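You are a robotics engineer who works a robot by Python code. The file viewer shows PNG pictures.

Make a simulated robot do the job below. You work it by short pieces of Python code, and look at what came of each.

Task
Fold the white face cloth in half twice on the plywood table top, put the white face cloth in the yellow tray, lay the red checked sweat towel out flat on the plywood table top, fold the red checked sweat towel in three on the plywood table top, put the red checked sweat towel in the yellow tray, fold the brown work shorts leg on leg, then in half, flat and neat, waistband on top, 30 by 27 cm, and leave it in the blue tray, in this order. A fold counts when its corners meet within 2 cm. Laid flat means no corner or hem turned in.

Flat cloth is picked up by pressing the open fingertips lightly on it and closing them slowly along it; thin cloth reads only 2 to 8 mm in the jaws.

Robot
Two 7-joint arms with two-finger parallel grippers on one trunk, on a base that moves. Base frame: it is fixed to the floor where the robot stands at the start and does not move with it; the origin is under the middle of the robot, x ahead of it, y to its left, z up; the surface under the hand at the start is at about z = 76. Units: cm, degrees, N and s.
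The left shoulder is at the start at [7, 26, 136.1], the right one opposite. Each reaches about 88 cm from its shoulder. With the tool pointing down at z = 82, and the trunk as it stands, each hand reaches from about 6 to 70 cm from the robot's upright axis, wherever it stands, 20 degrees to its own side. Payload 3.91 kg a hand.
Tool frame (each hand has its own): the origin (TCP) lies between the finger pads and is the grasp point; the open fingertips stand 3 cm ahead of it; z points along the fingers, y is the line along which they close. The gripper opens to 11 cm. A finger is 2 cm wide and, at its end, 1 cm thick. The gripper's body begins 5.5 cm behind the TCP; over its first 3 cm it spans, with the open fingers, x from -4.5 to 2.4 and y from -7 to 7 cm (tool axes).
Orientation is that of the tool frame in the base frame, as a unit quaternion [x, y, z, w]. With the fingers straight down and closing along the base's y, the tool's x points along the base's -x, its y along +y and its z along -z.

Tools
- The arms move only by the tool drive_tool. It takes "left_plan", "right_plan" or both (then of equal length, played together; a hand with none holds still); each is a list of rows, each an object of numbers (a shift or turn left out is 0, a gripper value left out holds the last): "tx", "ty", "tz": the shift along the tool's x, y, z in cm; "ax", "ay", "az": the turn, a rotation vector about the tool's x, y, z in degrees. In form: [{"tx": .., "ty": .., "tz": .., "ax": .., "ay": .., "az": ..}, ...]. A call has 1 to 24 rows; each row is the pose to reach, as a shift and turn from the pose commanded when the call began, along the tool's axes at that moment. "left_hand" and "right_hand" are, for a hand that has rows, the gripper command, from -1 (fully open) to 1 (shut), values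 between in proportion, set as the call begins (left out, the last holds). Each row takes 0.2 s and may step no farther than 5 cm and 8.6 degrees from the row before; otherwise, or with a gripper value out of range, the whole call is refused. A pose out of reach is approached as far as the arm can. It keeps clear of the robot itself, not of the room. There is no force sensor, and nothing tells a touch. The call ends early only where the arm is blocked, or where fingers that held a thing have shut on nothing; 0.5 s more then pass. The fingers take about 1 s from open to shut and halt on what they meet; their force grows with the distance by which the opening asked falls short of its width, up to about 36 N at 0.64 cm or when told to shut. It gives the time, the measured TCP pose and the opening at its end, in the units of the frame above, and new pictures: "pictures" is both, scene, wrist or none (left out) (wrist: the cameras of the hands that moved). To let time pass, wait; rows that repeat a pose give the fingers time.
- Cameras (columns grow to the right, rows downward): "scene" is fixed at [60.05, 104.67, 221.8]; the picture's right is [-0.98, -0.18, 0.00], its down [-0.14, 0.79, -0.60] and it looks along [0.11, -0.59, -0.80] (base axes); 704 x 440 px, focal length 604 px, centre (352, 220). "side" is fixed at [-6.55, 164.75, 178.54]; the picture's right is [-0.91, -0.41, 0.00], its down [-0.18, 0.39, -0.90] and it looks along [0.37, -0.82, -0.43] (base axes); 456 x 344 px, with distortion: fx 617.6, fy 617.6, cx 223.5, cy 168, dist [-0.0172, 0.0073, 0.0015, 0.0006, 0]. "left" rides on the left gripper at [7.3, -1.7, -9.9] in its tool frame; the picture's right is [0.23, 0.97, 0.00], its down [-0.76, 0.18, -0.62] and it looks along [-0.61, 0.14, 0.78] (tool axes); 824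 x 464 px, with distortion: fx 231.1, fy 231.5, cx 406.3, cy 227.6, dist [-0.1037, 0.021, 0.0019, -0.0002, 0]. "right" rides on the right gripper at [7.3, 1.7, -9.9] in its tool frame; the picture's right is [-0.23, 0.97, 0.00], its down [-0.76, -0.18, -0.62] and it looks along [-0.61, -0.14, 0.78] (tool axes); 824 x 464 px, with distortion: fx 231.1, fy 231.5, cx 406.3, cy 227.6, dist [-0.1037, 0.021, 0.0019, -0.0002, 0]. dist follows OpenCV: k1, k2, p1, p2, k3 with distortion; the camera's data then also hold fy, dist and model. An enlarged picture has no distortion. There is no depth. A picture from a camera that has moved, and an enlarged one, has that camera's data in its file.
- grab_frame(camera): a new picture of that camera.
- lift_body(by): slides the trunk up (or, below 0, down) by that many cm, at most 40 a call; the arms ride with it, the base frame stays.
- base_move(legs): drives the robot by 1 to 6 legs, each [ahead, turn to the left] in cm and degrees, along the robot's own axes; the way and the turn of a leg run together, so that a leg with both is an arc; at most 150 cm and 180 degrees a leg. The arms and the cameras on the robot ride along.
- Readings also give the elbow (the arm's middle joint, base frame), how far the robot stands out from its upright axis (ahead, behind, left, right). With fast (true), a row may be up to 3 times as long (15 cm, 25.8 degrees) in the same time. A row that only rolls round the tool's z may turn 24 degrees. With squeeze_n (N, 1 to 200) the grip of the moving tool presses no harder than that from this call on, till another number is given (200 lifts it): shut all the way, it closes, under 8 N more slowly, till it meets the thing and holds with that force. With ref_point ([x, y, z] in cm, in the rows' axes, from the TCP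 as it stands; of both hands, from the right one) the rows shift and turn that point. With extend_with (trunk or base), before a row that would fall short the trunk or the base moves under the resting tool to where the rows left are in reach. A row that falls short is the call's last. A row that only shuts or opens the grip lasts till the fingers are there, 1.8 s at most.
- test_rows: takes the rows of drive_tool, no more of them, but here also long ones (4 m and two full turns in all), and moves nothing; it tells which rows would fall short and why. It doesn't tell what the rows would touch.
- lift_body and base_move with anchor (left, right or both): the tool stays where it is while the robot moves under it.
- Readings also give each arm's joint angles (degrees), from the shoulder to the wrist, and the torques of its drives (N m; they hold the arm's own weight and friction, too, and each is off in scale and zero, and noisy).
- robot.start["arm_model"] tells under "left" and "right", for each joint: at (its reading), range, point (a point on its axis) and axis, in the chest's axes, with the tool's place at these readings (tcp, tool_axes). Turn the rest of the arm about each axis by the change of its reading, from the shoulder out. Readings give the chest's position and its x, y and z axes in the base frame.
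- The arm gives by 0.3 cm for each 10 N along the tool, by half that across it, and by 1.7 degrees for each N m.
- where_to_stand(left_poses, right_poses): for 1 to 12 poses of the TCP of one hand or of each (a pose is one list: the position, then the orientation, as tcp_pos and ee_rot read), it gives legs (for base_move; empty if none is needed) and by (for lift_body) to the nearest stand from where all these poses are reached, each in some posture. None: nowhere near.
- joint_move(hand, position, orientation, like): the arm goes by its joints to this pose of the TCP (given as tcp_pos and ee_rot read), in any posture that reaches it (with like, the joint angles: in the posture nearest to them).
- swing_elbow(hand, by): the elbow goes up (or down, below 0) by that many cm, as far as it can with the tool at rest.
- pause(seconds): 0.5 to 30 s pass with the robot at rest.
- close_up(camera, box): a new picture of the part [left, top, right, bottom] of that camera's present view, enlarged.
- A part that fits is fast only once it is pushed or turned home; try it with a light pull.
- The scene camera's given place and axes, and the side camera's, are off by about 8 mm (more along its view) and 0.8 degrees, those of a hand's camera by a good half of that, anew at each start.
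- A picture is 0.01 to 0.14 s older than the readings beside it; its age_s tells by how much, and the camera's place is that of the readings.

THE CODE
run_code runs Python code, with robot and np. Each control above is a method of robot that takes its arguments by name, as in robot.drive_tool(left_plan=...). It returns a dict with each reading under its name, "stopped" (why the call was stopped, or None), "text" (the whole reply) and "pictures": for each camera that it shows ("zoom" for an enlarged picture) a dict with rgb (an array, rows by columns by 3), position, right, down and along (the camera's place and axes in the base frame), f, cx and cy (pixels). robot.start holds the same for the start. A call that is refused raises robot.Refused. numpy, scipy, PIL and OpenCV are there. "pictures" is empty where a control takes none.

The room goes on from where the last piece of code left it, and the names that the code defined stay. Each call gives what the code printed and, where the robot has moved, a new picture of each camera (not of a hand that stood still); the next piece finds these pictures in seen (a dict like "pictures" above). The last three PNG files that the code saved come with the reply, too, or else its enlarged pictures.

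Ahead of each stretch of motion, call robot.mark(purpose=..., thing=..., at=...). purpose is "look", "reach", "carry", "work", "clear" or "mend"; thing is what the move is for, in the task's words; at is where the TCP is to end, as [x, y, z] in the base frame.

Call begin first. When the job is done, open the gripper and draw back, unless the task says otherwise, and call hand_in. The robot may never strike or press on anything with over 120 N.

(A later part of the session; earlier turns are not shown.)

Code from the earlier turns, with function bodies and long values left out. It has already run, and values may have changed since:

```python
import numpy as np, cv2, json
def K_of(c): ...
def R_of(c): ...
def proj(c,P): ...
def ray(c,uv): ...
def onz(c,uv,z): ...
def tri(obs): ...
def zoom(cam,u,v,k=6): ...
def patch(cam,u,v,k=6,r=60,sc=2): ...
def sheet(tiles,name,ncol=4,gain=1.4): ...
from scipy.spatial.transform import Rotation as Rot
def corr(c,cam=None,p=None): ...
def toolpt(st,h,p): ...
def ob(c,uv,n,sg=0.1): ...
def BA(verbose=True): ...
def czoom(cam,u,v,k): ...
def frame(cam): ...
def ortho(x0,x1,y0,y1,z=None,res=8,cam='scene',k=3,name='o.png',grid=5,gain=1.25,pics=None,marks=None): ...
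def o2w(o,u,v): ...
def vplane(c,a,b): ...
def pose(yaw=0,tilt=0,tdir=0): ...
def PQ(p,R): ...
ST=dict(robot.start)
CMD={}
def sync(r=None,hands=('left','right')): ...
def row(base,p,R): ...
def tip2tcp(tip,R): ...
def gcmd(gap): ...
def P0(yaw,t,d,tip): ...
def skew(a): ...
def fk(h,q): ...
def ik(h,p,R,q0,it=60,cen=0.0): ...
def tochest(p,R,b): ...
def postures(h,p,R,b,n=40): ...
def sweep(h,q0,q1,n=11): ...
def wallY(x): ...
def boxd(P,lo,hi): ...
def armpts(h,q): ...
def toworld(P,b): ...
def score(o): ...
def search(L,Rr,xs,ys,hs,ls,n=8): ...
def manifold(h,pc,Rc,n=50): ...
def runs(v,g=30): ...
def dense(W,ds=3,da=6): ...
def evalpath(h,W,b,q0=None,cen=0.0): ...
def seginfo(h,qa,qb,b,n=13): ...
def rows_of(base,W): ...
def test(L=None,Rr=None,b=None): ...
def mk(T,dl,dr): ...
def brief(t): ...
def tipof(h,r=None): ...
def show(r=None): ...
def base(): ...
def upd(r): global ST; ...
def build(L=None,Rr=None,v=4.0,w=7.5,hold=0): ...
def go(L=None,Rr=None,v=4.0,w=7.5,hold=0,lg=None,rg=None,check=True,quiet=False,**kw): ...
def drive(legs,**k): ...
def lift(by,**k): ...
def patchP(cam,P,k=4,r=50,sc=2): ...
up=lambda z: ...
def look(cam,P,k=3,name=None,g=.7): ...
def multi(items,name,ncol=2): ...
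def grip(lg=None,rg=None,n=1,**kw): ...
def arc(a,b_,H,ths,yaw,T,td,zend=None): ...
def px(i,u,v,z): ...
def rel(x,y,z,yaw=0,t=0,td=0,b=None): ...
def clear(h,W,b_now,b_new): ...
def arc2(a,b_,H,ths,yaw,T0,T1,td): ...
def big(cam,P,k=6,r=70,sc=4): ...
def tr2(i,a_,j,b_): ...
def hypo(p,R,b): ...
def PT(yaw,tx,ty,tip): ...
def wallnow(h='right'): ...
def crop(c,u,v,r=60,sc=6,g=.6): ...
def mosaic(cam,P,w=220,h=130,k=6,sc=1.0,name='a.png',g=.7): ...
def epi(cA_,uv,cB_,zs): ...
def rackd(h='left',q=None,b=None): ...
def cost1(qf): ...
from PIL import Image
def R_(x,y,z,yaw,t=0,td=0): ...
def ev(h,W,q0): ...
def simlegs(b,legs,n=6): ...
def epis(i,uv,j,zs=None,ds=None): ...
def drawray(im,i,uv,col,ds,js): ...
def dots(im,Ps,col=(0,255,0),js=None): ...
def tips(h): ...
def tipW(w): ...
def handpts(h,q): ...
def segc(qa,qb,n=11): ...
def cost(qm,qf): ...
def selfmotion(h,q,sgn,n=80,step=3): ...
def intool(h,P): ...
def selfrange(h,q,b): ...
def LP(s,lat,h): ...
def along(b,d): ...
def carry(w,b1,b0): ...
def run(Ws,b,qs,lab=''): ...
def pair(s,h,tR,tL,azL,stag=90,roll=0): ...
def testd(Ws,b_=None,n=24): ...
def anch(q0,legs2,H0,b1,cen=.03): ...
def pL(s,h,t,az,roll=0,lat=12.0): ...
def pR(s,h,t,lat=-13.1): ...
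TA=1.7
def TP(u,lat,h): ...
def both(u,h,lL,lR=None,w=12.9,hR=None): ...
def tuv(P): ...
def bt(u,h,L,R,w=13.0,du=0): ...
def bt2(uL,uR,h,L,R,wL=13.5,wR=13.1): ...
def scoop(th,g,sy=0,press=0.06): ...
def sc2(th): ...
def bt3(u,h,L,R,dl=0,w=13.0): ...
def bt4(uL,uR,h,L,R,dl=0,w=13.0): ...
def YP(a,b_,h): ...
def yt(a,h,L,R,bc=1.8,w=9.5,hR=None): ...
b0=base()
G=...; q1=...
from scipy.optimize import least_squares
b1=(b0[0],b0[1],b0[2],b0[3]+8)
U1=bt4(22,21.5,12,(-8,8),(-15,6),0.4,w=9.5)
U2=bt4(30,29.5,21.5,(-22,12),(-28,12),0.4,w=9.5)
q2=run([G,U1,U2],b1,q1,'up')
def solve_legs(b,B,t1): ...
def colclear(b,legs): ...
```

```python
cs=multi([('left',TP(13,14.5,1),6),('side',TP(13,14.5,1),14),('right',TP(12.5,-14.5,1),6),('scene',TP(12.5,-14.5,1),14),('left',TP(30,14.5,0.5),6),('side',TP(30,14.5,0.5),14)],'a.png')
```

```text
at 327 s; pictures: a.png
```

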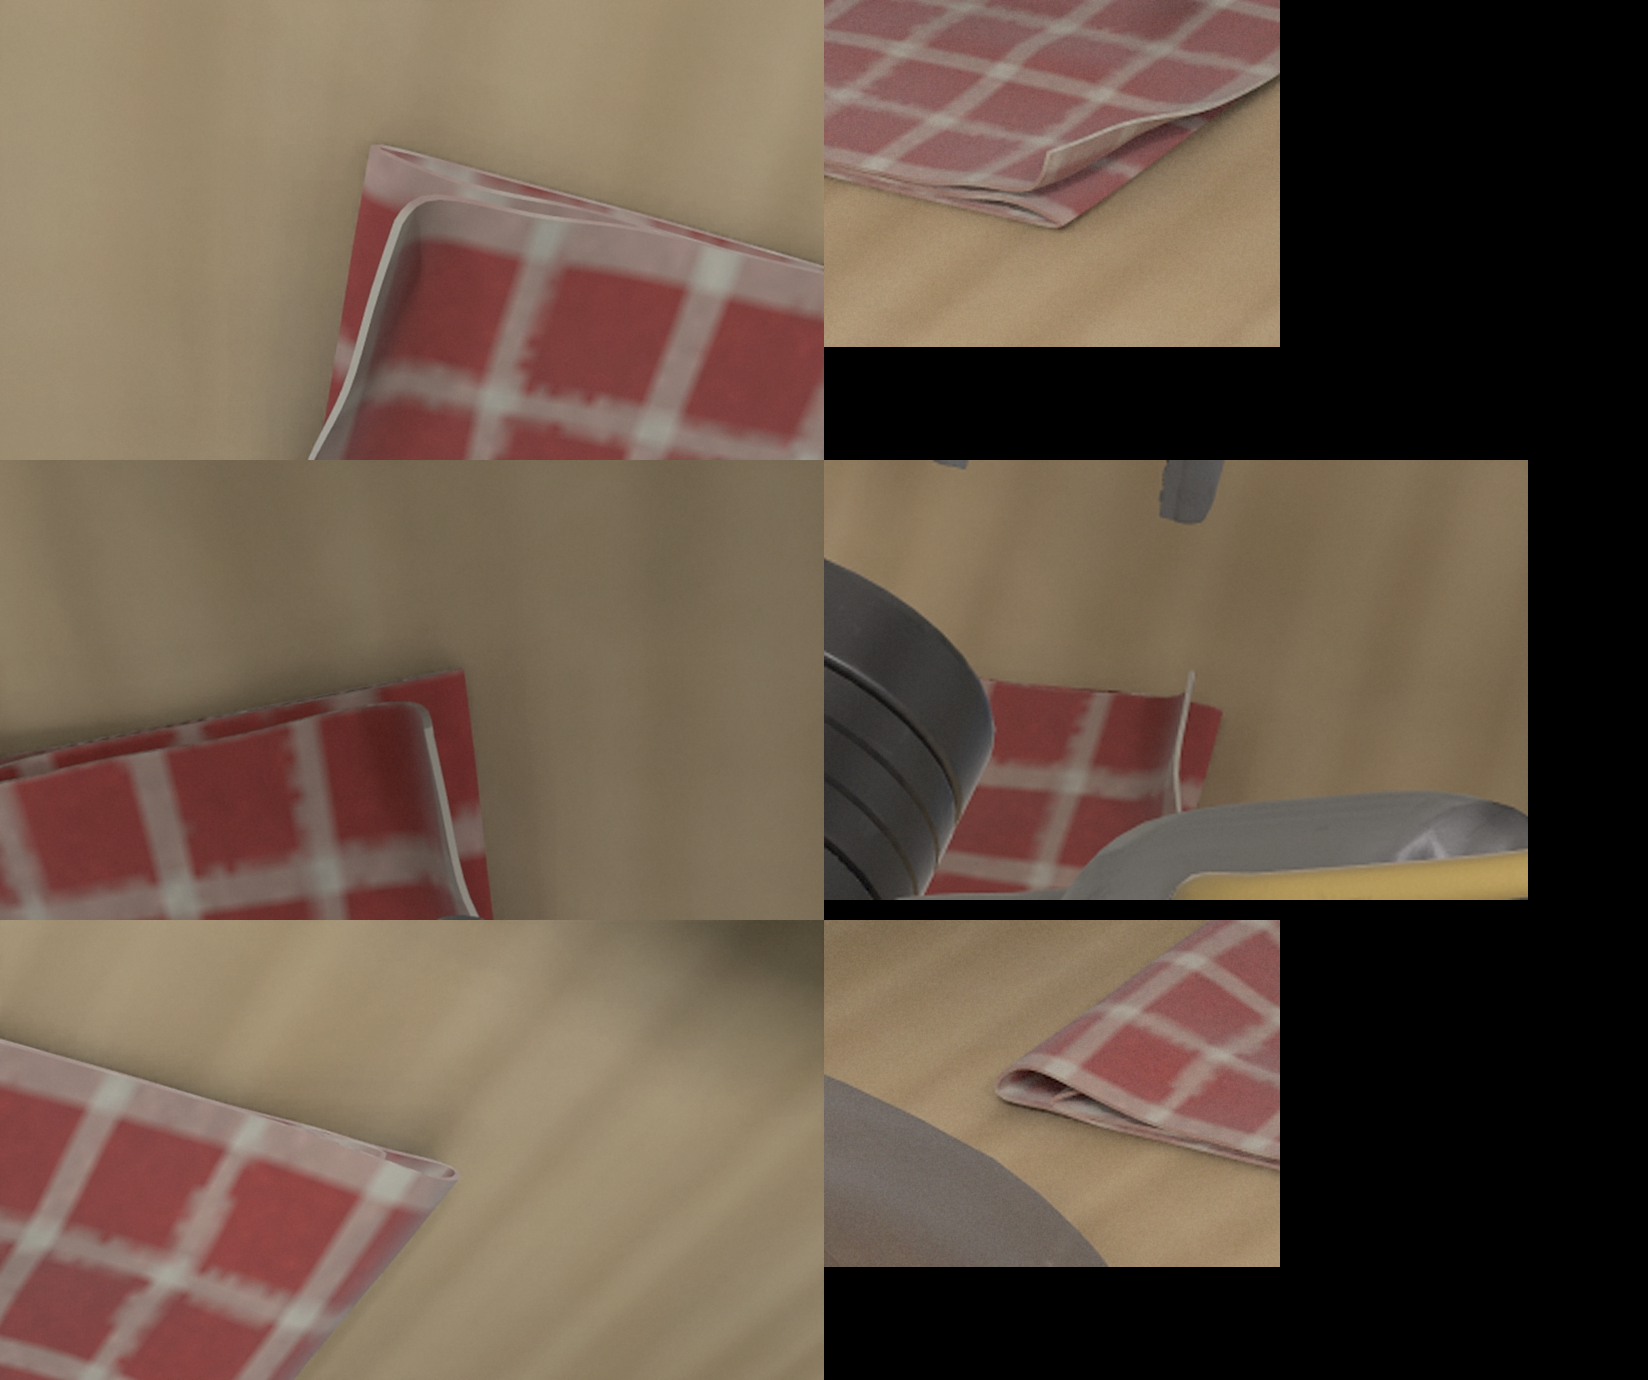

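```python
def T2(i,a,j,b_):
    r=tr2(i,a,j,b_); return r
for lab,a in [('crease1 L',(0,(374,146),1,(1060,227))),('top L',(0,(399,220),1,(1047,152))),('crease1 R',(2,(464,670),3,(1221,711))),('top R',(2,(428,728),3,(1192,672))),('crease2 L',(4,(457,1174),5,(997,1088))),('inner L a',(4,(385,1155),5,(1053,1102))),('inner L b',(4,(385,1155),5,(1083,1092)))]:
    r=T2(*a); P=r[0] if isinstance(r,tuple) else r; print(lab,np.round(tuv(P),2), r[1] if isinstance(r,tuple) else '')
cs=multi([('left',TP(30,14.5,0.5),14),('side',TP(30.5,14.5,0.5),30),('right',TP(30,-14.5,0.5),12),('scene',TP(30,14.5,0.5),24)],'a.png')
im=Image.open('a.png'); im=Image.fromarray(np.clip(255*(np.array(im)/255.)**.75,0,255).astype(np.uint8)); im.save('a.png')
```

```text
crease1 L [12.24 15.4   0.1 ] 0.04
top L [12.61 15.18  2.  ] 0.03
crease1 R [ 11.58 -14.63  -0.02] 0.02
top R [ 12.05 -14.2    1.66] 0.04
crease2 L [31.66 14.59  0.4 ] 0.05
inner L a [29.93 14.62  0.34] 0.02
inner L b [28.91 14.94  1.12] 0.23
at 327 s; pictures: a.png
```

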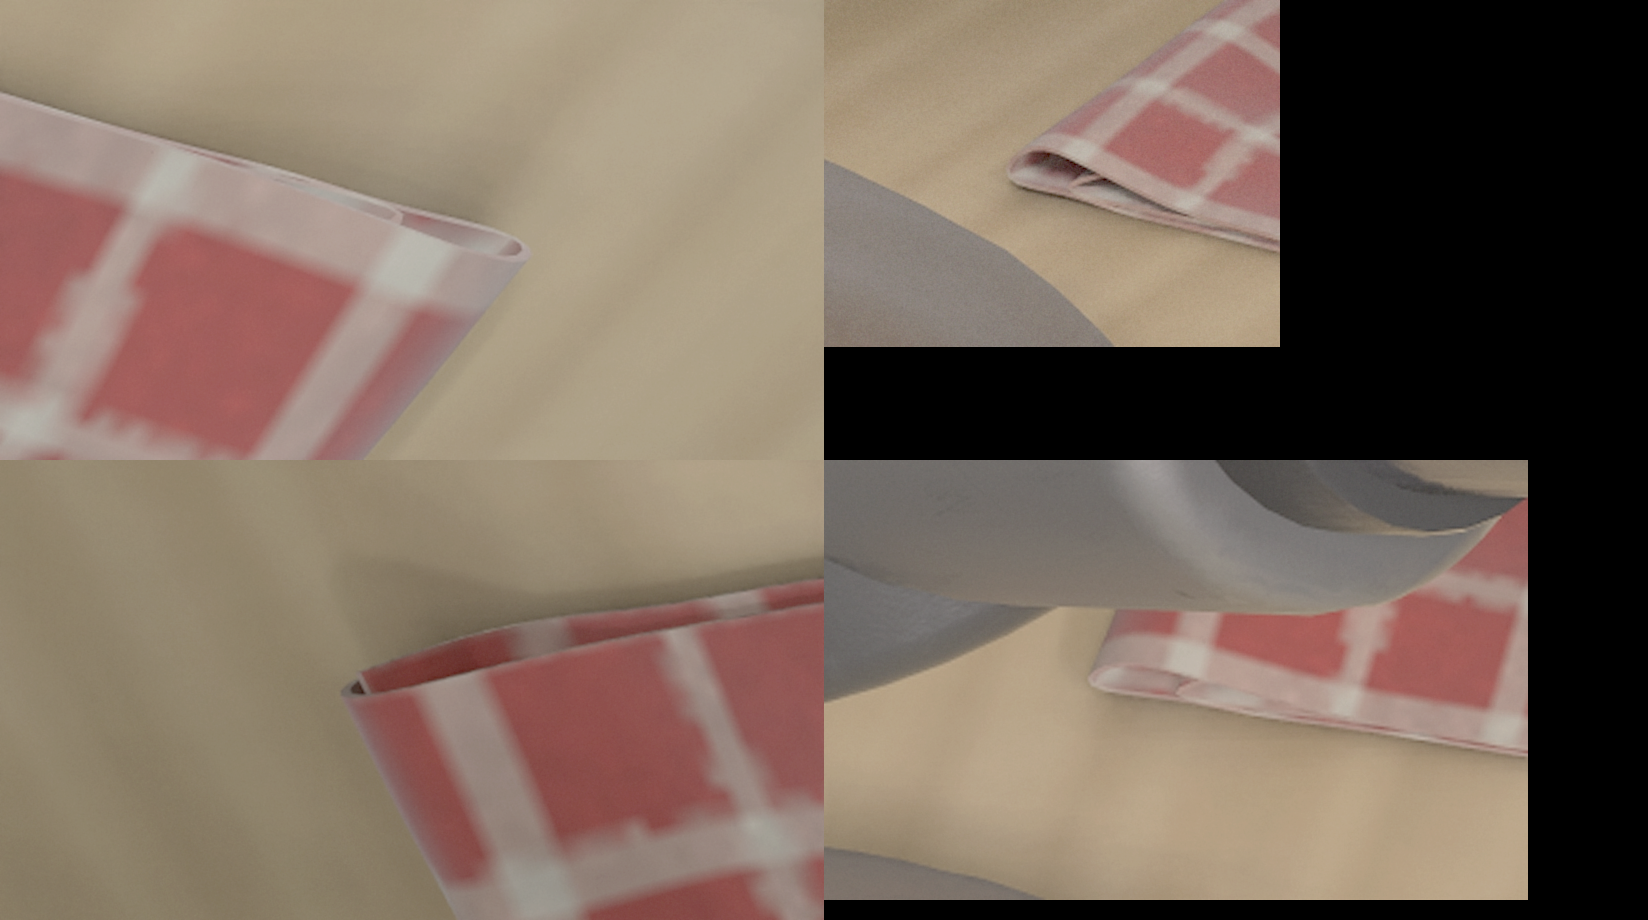

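```python
def planeview(cam,Pf,s0,s1,t0,t1,res,k,name=None,grid=1,avg=1,g=.75):
    """view of a plane Pf(s,t) (s right, t up)"""
    S,T=np.meshgrid(np.linspace(s0,s1,int(abs(s1-s0)*res)),np.linspace(t1,t0,int(abs(t1-t0)*res)))
    O=Pf(0,0); A=Pf(1,0)-O; Bv=Pf(0,1)-O
    W=O+S[...,None]*A+T[...,None]*Bv
    acc=0
    for _ in range(avg):
        b=frame(cam) if _==0 else b; u,v=proj(b,Pf((s0+s1)/2,(t0+t1)/2))[0]; c=czoom(cam,u,v,k)
        uv=proj(c,W.reshape(-1,3)).reshape(S.shape+(2,)).astype(np.float32)
        acc=acc+cv2.remap(c['rgb'],uv[...,0],uv[...,1],cv2.INTER_CUBIC).astype(float)
    im=np.clip(255*(acc/avg/255.)**g,0,255).astype(np.uint8).copy()
    for s in np.arange(np.ceil(min(s0,s1)),max(s0,s1),grid):
        x=int((s-s0)/(s1-s0)*im.shape[1]); cv2.line(im,(x,0),(x,14),(0,255,255),1); cv2.line(im,(x,im.shape[0]-14),(x,im.shape[0]),(0,255,255),1); cv2.putText(im,'%g'%s,(x+2,26),0,.45,(255,255,0),1)
        for t in np.arange(np.ceil(min(t0,t1)),max(t0,t1),grid):
            y=int((t1-t)/(t1-t0)*im.shape[0]); cv2.circle(im,(x,y),1,(0,255,255),-1)
    for t in np.arange(np.ceil(min(t0,t1)),max(t0,t1),grid):
        y=int((t1-t)/(t1-t0)*im.shape[0]); cv2.putText(im,'%g'%t,(2,y),0,.45,(255,255,0),1)
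    if name: Image.fromarray(im).save(name)
    return im
a=planeview('side',lambda s,t:TP(s,14.65,t),33,22,-1,3,110,8,avg=4)
b_=planeview('scene',lambda s,t:TP(s,14.65,t),33,22,-1,3,110,8,avg=4)
c=planeview('left',lambda s,t:TP(s,14.65,t),33,22,-1,3,110,6,avg=2)
Image.fromarray(np.vstack([a,b_,c])).save('a.png')
```

```text
at 327 s; pictures: a.png
```

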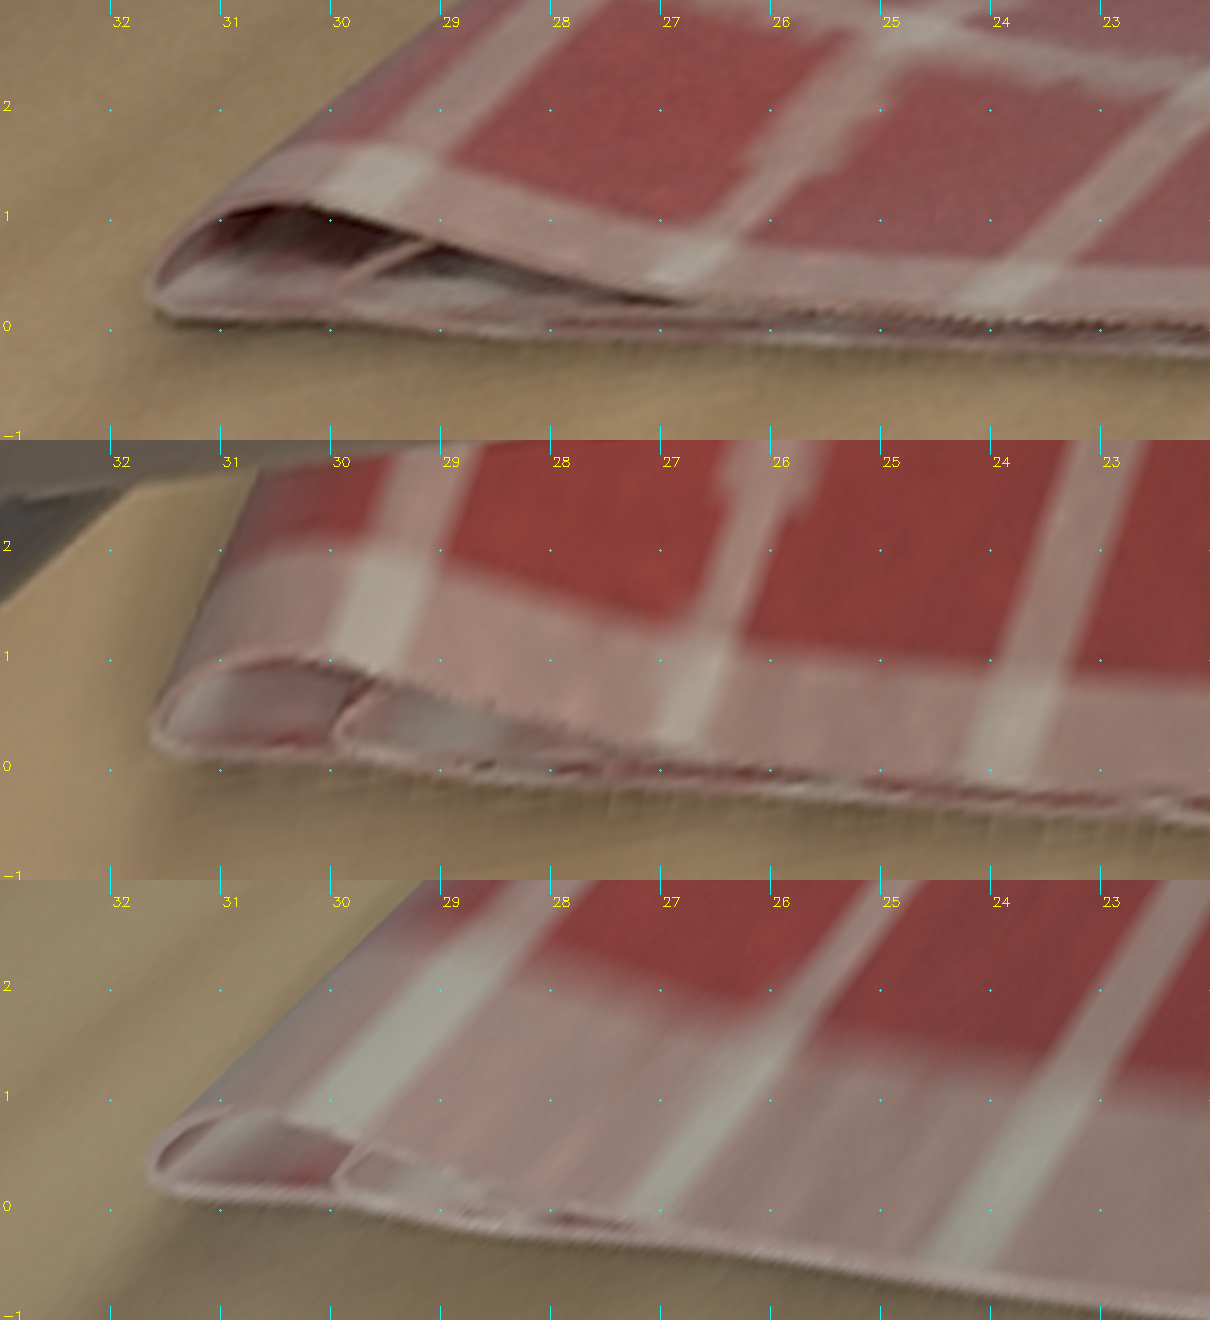

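```python
c1=mosaic('side',[120,22,84],w=110,h=80,k=6,sc=1.3,name='a.png',g=.55)
c2=mosaic('scene',[120,22,84],w=120,h=110,k=6,sc=1.1,name='b.png',g=.55)
c3=mosaic('left',[120,20,84],w=260,h=170,k=3,sc=1.2,name='c.png',g=.55)
```

```text
at 327 s; pictures: a.png, b.png, c.png
```

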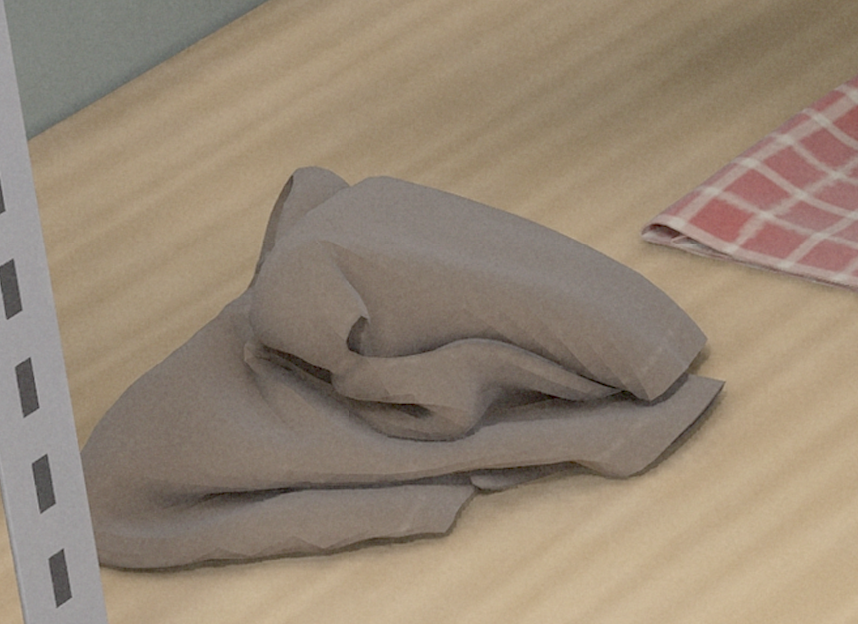

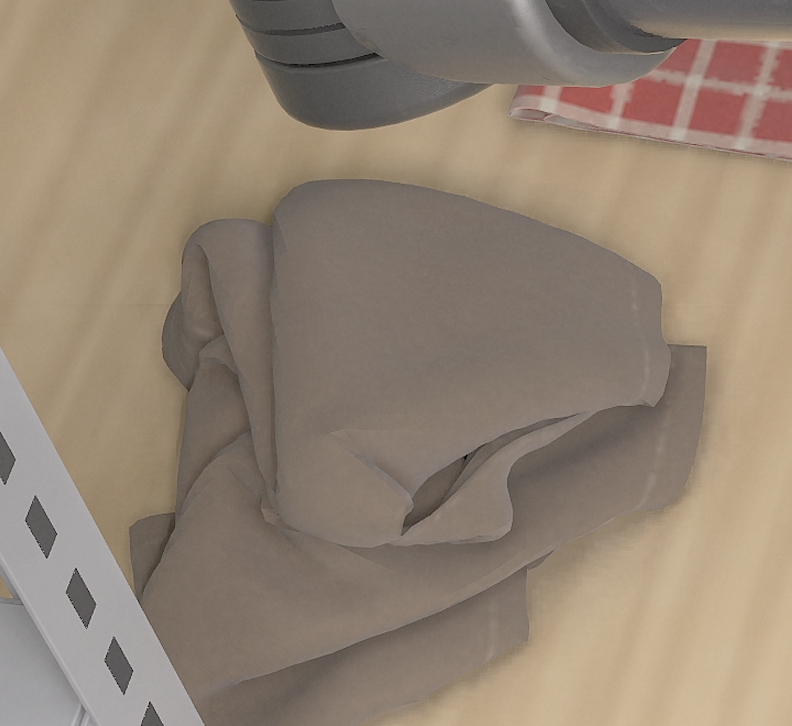

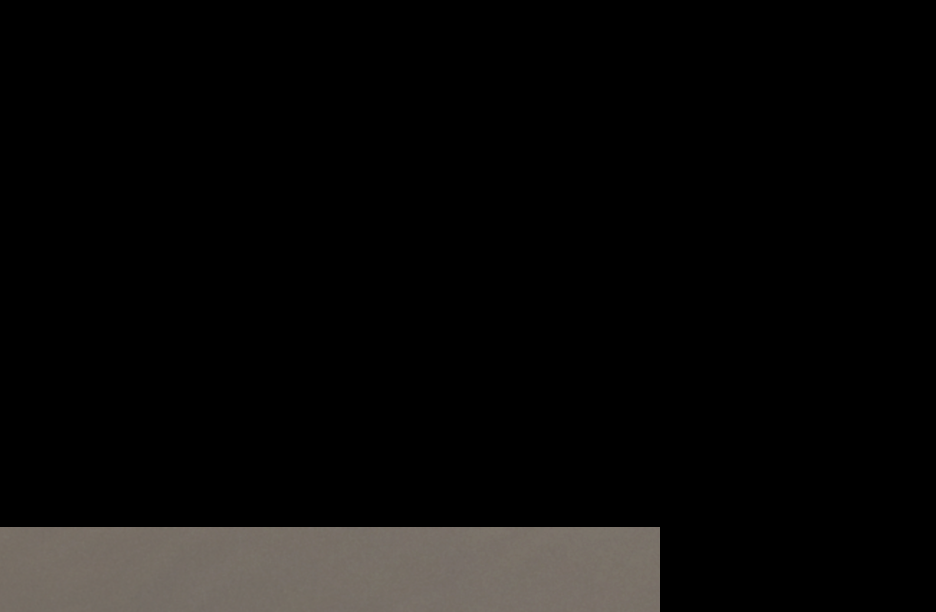

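```python
for a,b_ in [((372,178),(295,187)),((322,241),(337,431)),((706,341),(660,282)),((653,401),(655,404)),((724,381),(706,347)),((367,318),(412,499)),((297,170),(200,228)),((470,487),(527,570)),((447,533),(529,641))]:
    P,e=tri([(c1,a),(c2,b_)]); print(a,np.round(P,1),np.round(e,2))
b1=base(); q0=[ST['left_joint angles'],ST['right_joint angles']]
H1=(CMD['left'],CMD['right'])
for Ll in [(0,12),(-8,12),(-8,18),(0,20)]:
  A=(PT(270+TA,*Ll,TP(28.5,17.5,5)),PT(90+TA,-18,0,TP(12.8,14,6)))
  Bp=(PT(270+TA,*Ll,TP(28.5,17,1.5)),PT(90+TA,-10,0,TP(12.8,14,0.9)))
  C=(PT(270+TA,*Ll,TP(28.5,15.5,0.6)),PT(90+TA,-30,-10,TP(20,8,12)))
  D=(PT(270+TA,*Ll,TP(30.5,15,0.6)),PT(90+TA,-30,-10,TP(20,8,12)))
  print(Ll); run([H1,A,Bp,C,D],b1,q0,'  ')
```

```text
(372, 178) [126.3  16.4  86.8] [0.66 0.66]
(322, 241) [118.   29.9  91.4] [0.02 0.02]
(706, 341) [111.6  14.2  80.8] [0.08 0.08]
(653, 401) [109.7  20.6  81.3] [0.02 0.02]
(724, 381) [108.6  17.1  80.9] [0.03 0.03]
(367, 318) [115.1  31.1  89.1] [0.04 0.04]
(297, 170) [128.6  19.3  87.8] [0.08 0.08]
(470, 487) [112.8  29.   80.7] [0.06 0.06]
(447, 533) [111.8  31.9  80.3] [0. 0.]
(0, 12)
   l (0.0, 18, 57, 16) [  61   -4 -100   39  -54   -4   48] el [106.  28. 121.] rack 17.5
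   r (0.0, 13, 30, 11) [  0   2 -26 115  -6 -82 -65] el [ 71. -16. 101.] rack 
(-8, 12)
   l (0.0, 18, 57, 17) [ 59   2 -97  53 -49 -18  51] el [106.  31. 119.] rack 16.4
   r (0.0, 13, 30, 11) [  0   2 -26 115  -6 -82 -65] el [ 71. -16. 101.] rack 
(-8, 18)
   l (0.0, 18, 57, 17) [ 57   6 -95  57 -44 -16  48] el [106.  34. 119.] rack 13.5
   r (0.0, 13, 30, 11) [  0   2 -26 115  -6 -82 -65] el [ 71. -16. 101.] rack 
(0, 20)
   l (0.0, 18, 57, 17) [ 59   3 -96  46 -48  -2  46] el [106.  32. 120.] rack 14.3
   r (0.0, 13, 30, 11) [  0   2 -26 115  -6 -82 -65] el [ 71. -16. 101.] rack
at 327 s; pictures: none, as the robot has not moved
```

```python
LL=(0,12)
A=(PT(270+TA,*LL,TP(28.3,17.6,3.0)),PT(90+TA,-14,0,TP(12.8,14,4.0)))
Am=(PT(270+TA,-4,11,TP(23,16,8.0)),PT(90+TA,-20,0,TP(13.2,3,8.5)))
robot.mark(purpose='mend',thing='red checked sweat towel',at=[float(x) for x in A[1][0]])
r=go([Am[0],A[0]],[Am[1],A[1]],v=[4,3],lg=0,rg=2.6)
cs=multi([('left',TP(29,14.5,1),3),('right',TP(13,14,1),3),('side',TP(21,14,3),6),('scene',TP(21,14,3),6)],'a.png')
```

```text
l tip [117.66   9.05  83.08] err [-0.    0.07  0.08] [-0.3  0.2 -0.1] gap 0.0 q [  66    5 -107   61  -52   -6   62] el [108.1, 33.5, 123.2]
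r tip [102.32   5.02  84.12] err [0.02 0.08 0.12] [ 0.1 -0.2 -0.1] gap 2.56 q [  8   6 -51 102  -2 -92 -44] el [75.7, -17.5, 101.9]
t 329.3 base (64.2, 11.2, -5.7, 3.0) stopped None
at 329 s; pictures: scene, right, left, side, a.png
```

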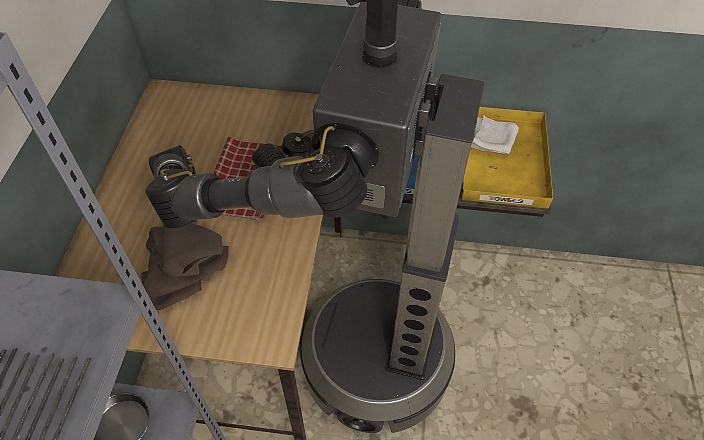

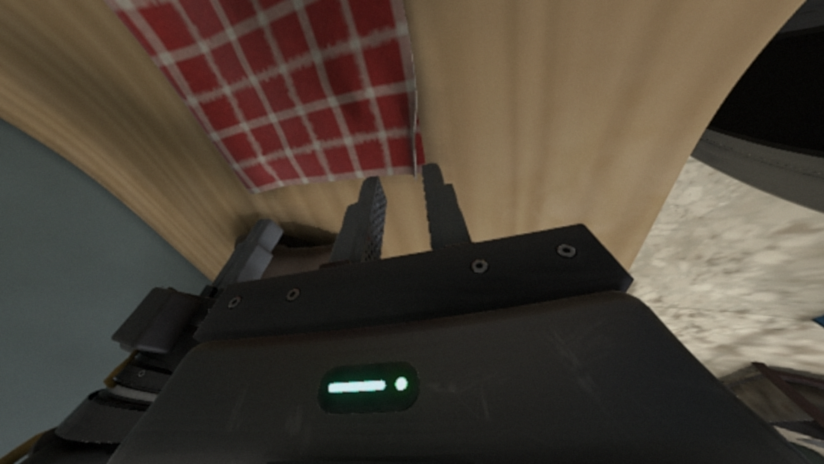

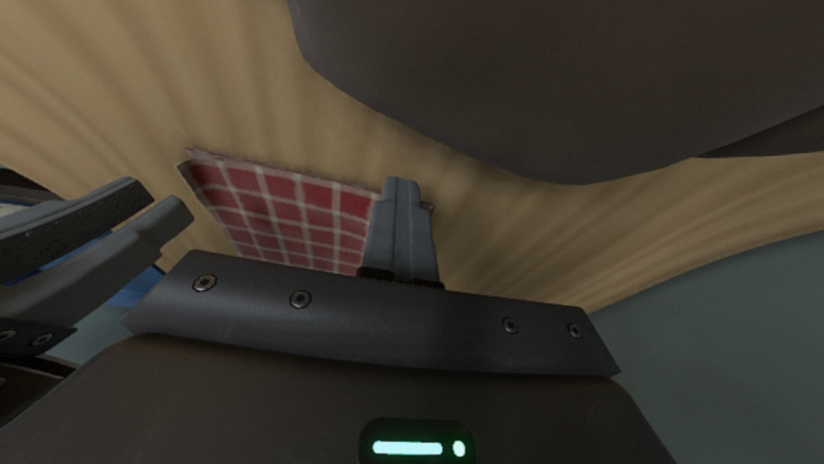

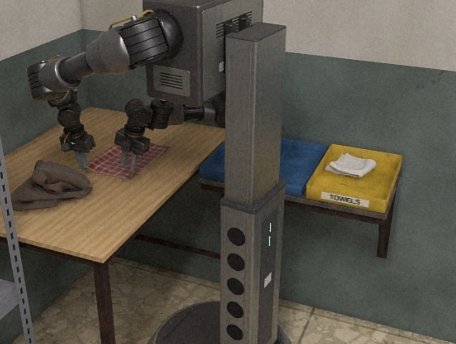

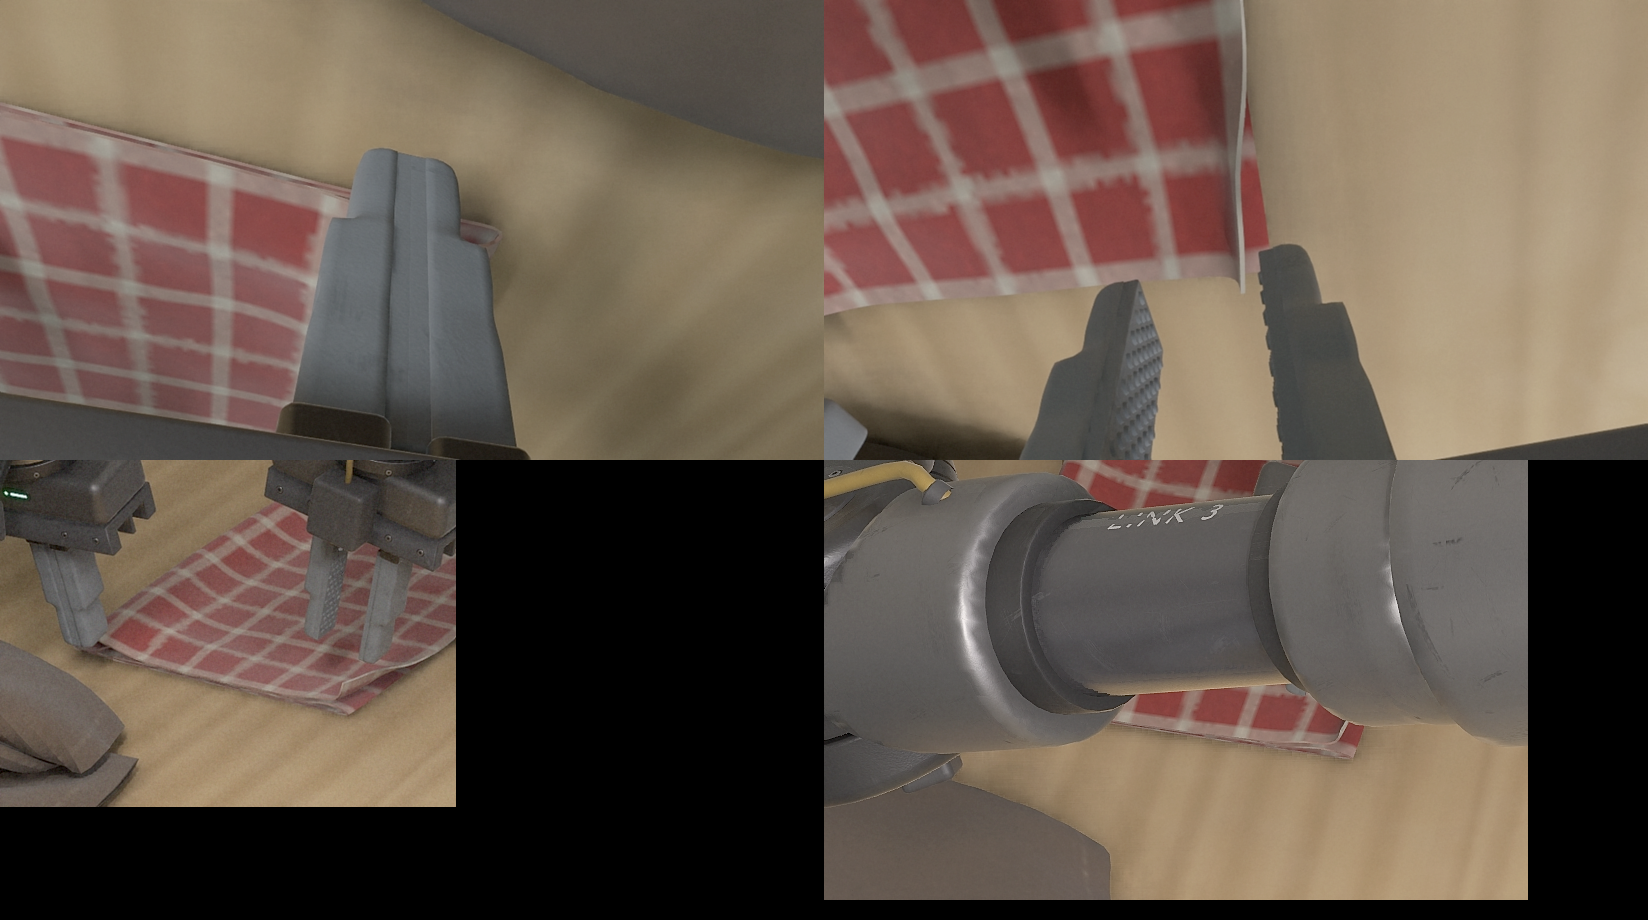

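```python
Bp=(PT(270+TA,*LL,TP(27.0,16.9,0.7)),PT(90+TA,-8,0,TP(12.8,14.1,0.8)))
r=go([Bp[0]],[Bp[1]],v=1.2,w=3)
cs=multi([('left',TP(29,14.5,1),4),('right',TP(13,14,1),4),('side',TP(21,14,2),6),('right',TP(29,14,1),6)],'a.png')
```

```text
l tip [116.34   8.24  80.77] err [-0.04 -0.01  0.07] [-0.1  0.2 -0.1] gap 0.0 q [  64    3 -109   59  -49   -6   63] el [107.4, 32.3, 121.9]
r tip [102.34   5.12  80.89] err [0.06 0.07 0.09] [ 0.4 -0.  -0.1] gap 2.56 q [  6   1 -43  94  -4 -91 -50] el [74.9, -14.3, 101.7]
t 330.3 base (64.3, 11.2, -5.7, 3.0) stopped None
at 330 s; pictures: scene, right, left, side, a.png
```

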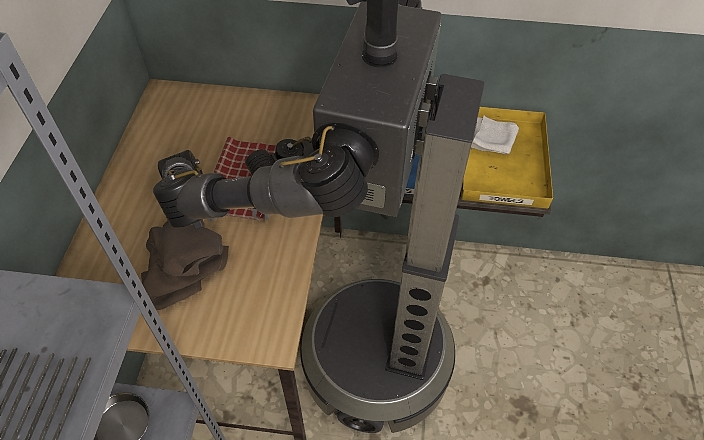

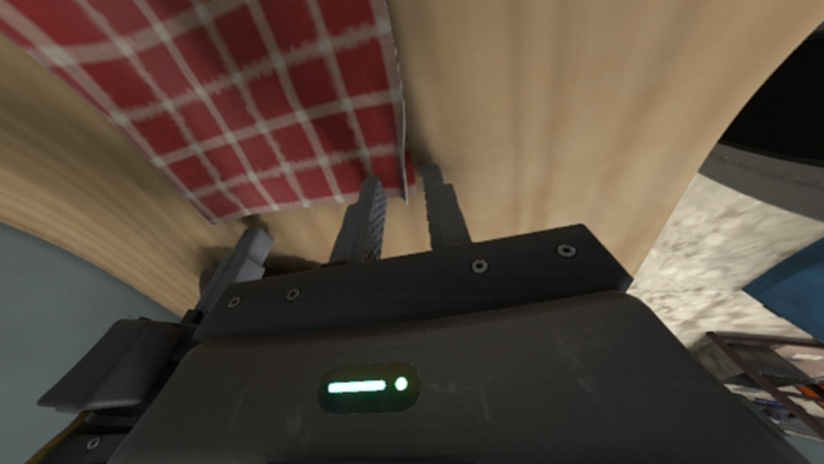

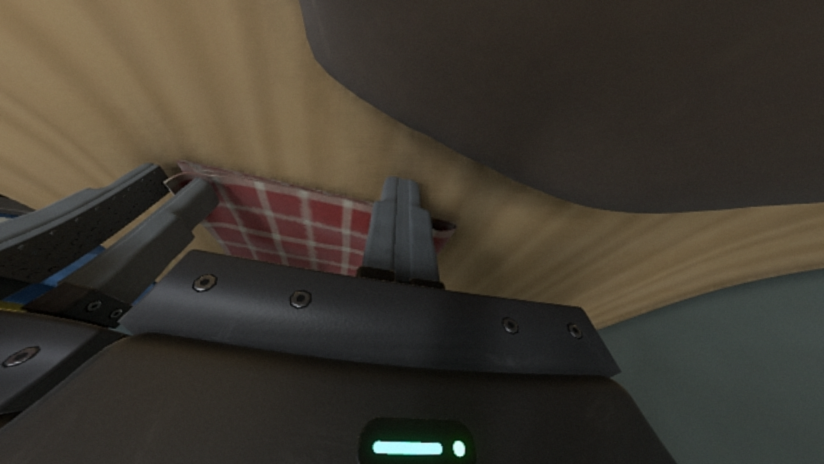

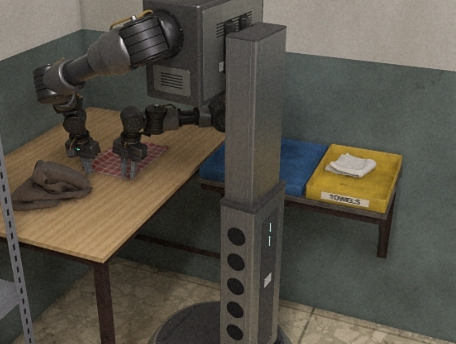

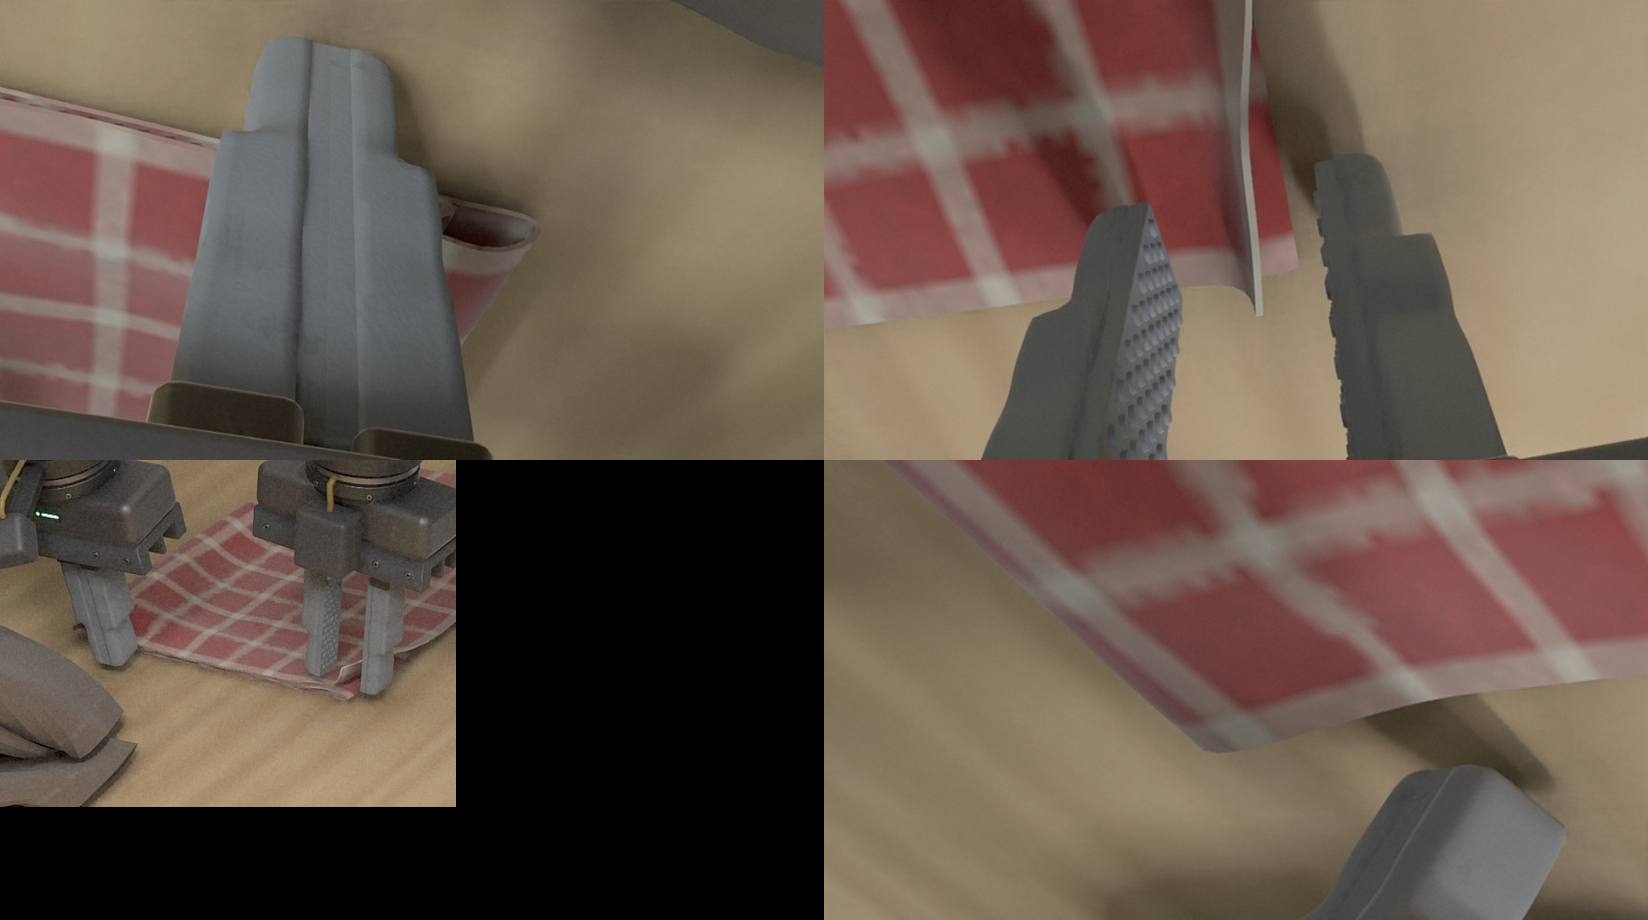

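```python
r=grip(rg=0,squeeze_n=15)
R1=PT(90+TA,-14,-3,TP(13.7,13.7,4.5)); R2=PT(90+TA,-20,-6,TP(16,12.5,9)); R3=PT(90+TA,-28,-10,TP(19.5,10.8,13))
if 0.1<ST['right_finger_gap']<0.3:
    r=go(None,[R1,R2,R3],v=2.0,w=5)
cs=multi([('left',TP(29,14.5,1),4),('right',TP(29,14,1),5),('side',TP(25,12,4),6),('left',TP(22,12,4),1.6)],'a.png')
```

```text
l tip [116.39   8.24  80.83] err [-0.   -0.01  0.13] [-0.1  0.1  0.1] gap 0.0 q [  65    3 -109   59  -49   -6   63] el [107.4, 32.4, 121.9]
r tip [102.33   5.08  80.92] err [0.05 0.05 0.12] [-0.   0.  -0.1] gap 0.19 q [  6   1 -44  94  -4 -91 -50] el [75.1, -14.4, 101.7]
t 332.2 base (64.2, 11.2, -5.7, 3.0) stopped None
l tip [116.39   8.24  80.82] err [-0.   -0.01  0.12] [-0.1  0.1  0.1] gap 0.0 q [  65    3 -109   59  -49   -6   63] el [107.4, 32.4, 121.9]
r tip [109.07   1.92  93.1 ] err [-0.01 -0.02  0.09] [ 0.4  0.  -0.1] gap 0.19 q [  3   2 -31 115  -7 -86 -58] el [73.2, -15.8, 101.4]
t 334.1 base (64.3, 11.2, -5.7, 3.0) stopped None
at 334 s; pictures: scene, right, side, a.png
```

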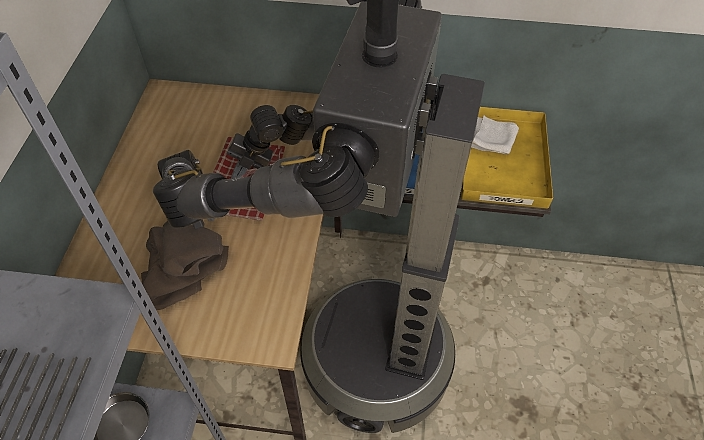

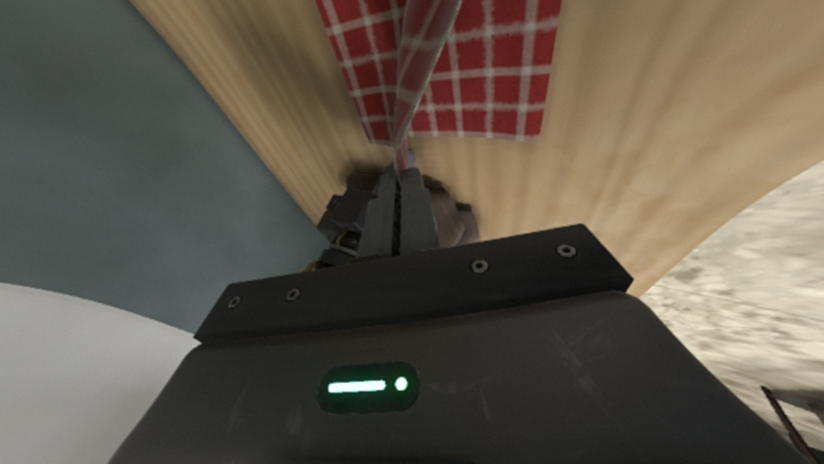

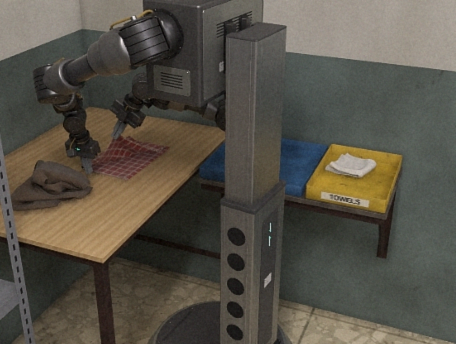

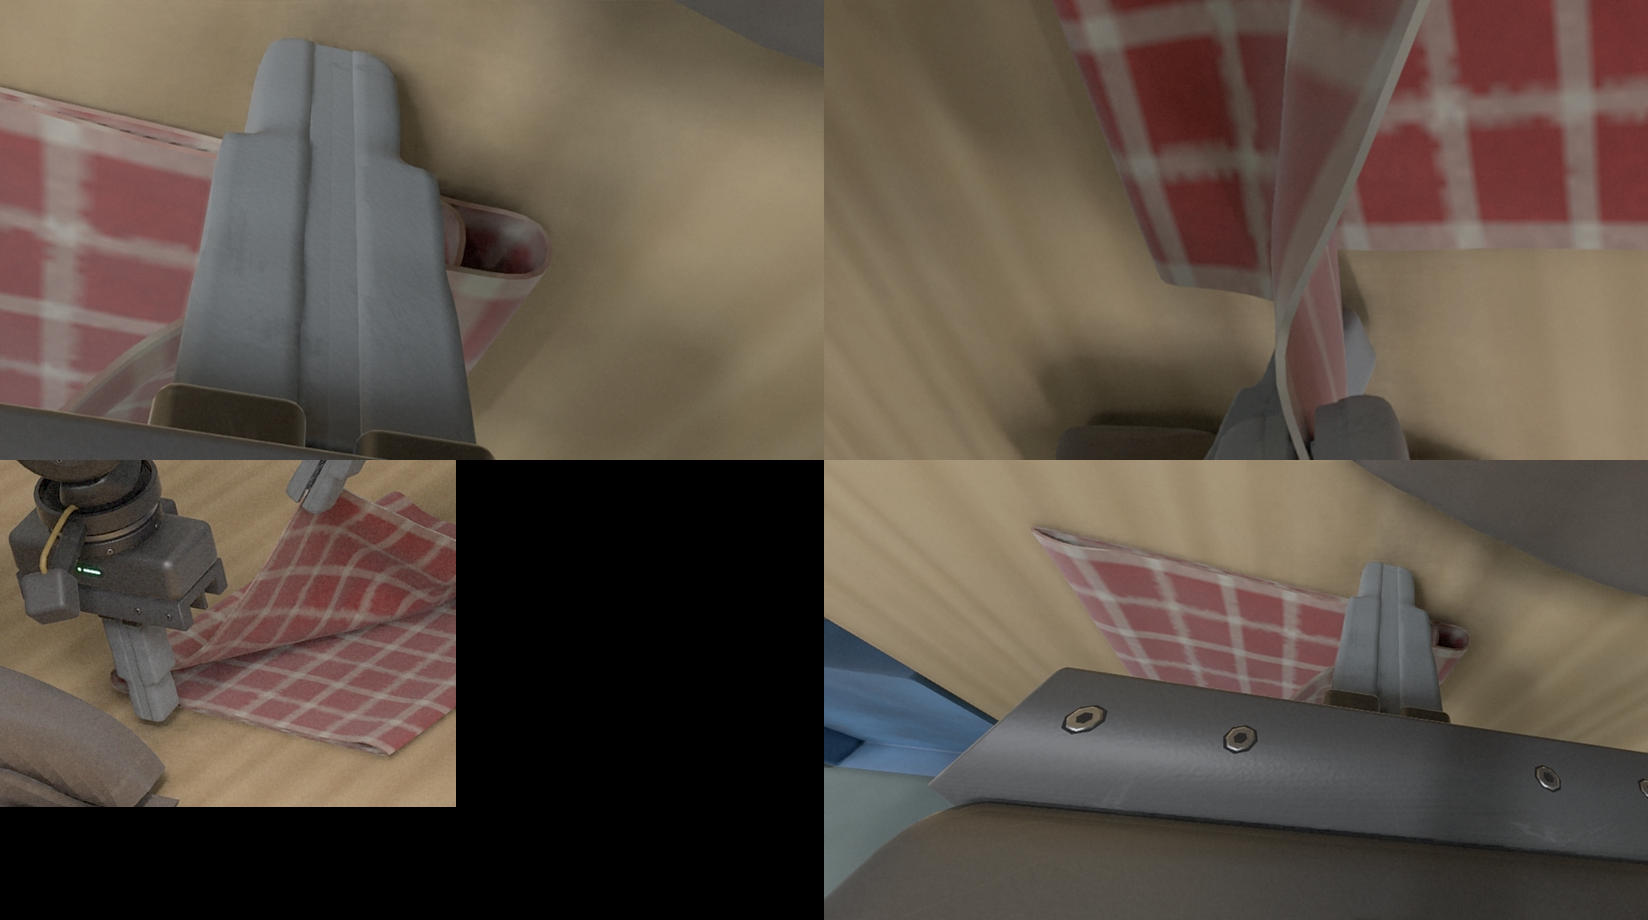

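```python
a=planeview('side',lambda s,t:TP(s,14.65,t),33,22,-1,4,90,8,avg=3)
b_=planeview('scene',lambda s,t:TP(s,14.65,t),33,22,-1,4,90,8,avg=3)
c=planeview('left',lambda s,t:TP(s,14.65,t),33,22,-1,4,90,4,avg=2,g=.6)
Image.fromarray(np.vstack([a,b_,c])).save('a.png')
```

```text
at 334 s; pictures: a.png
```

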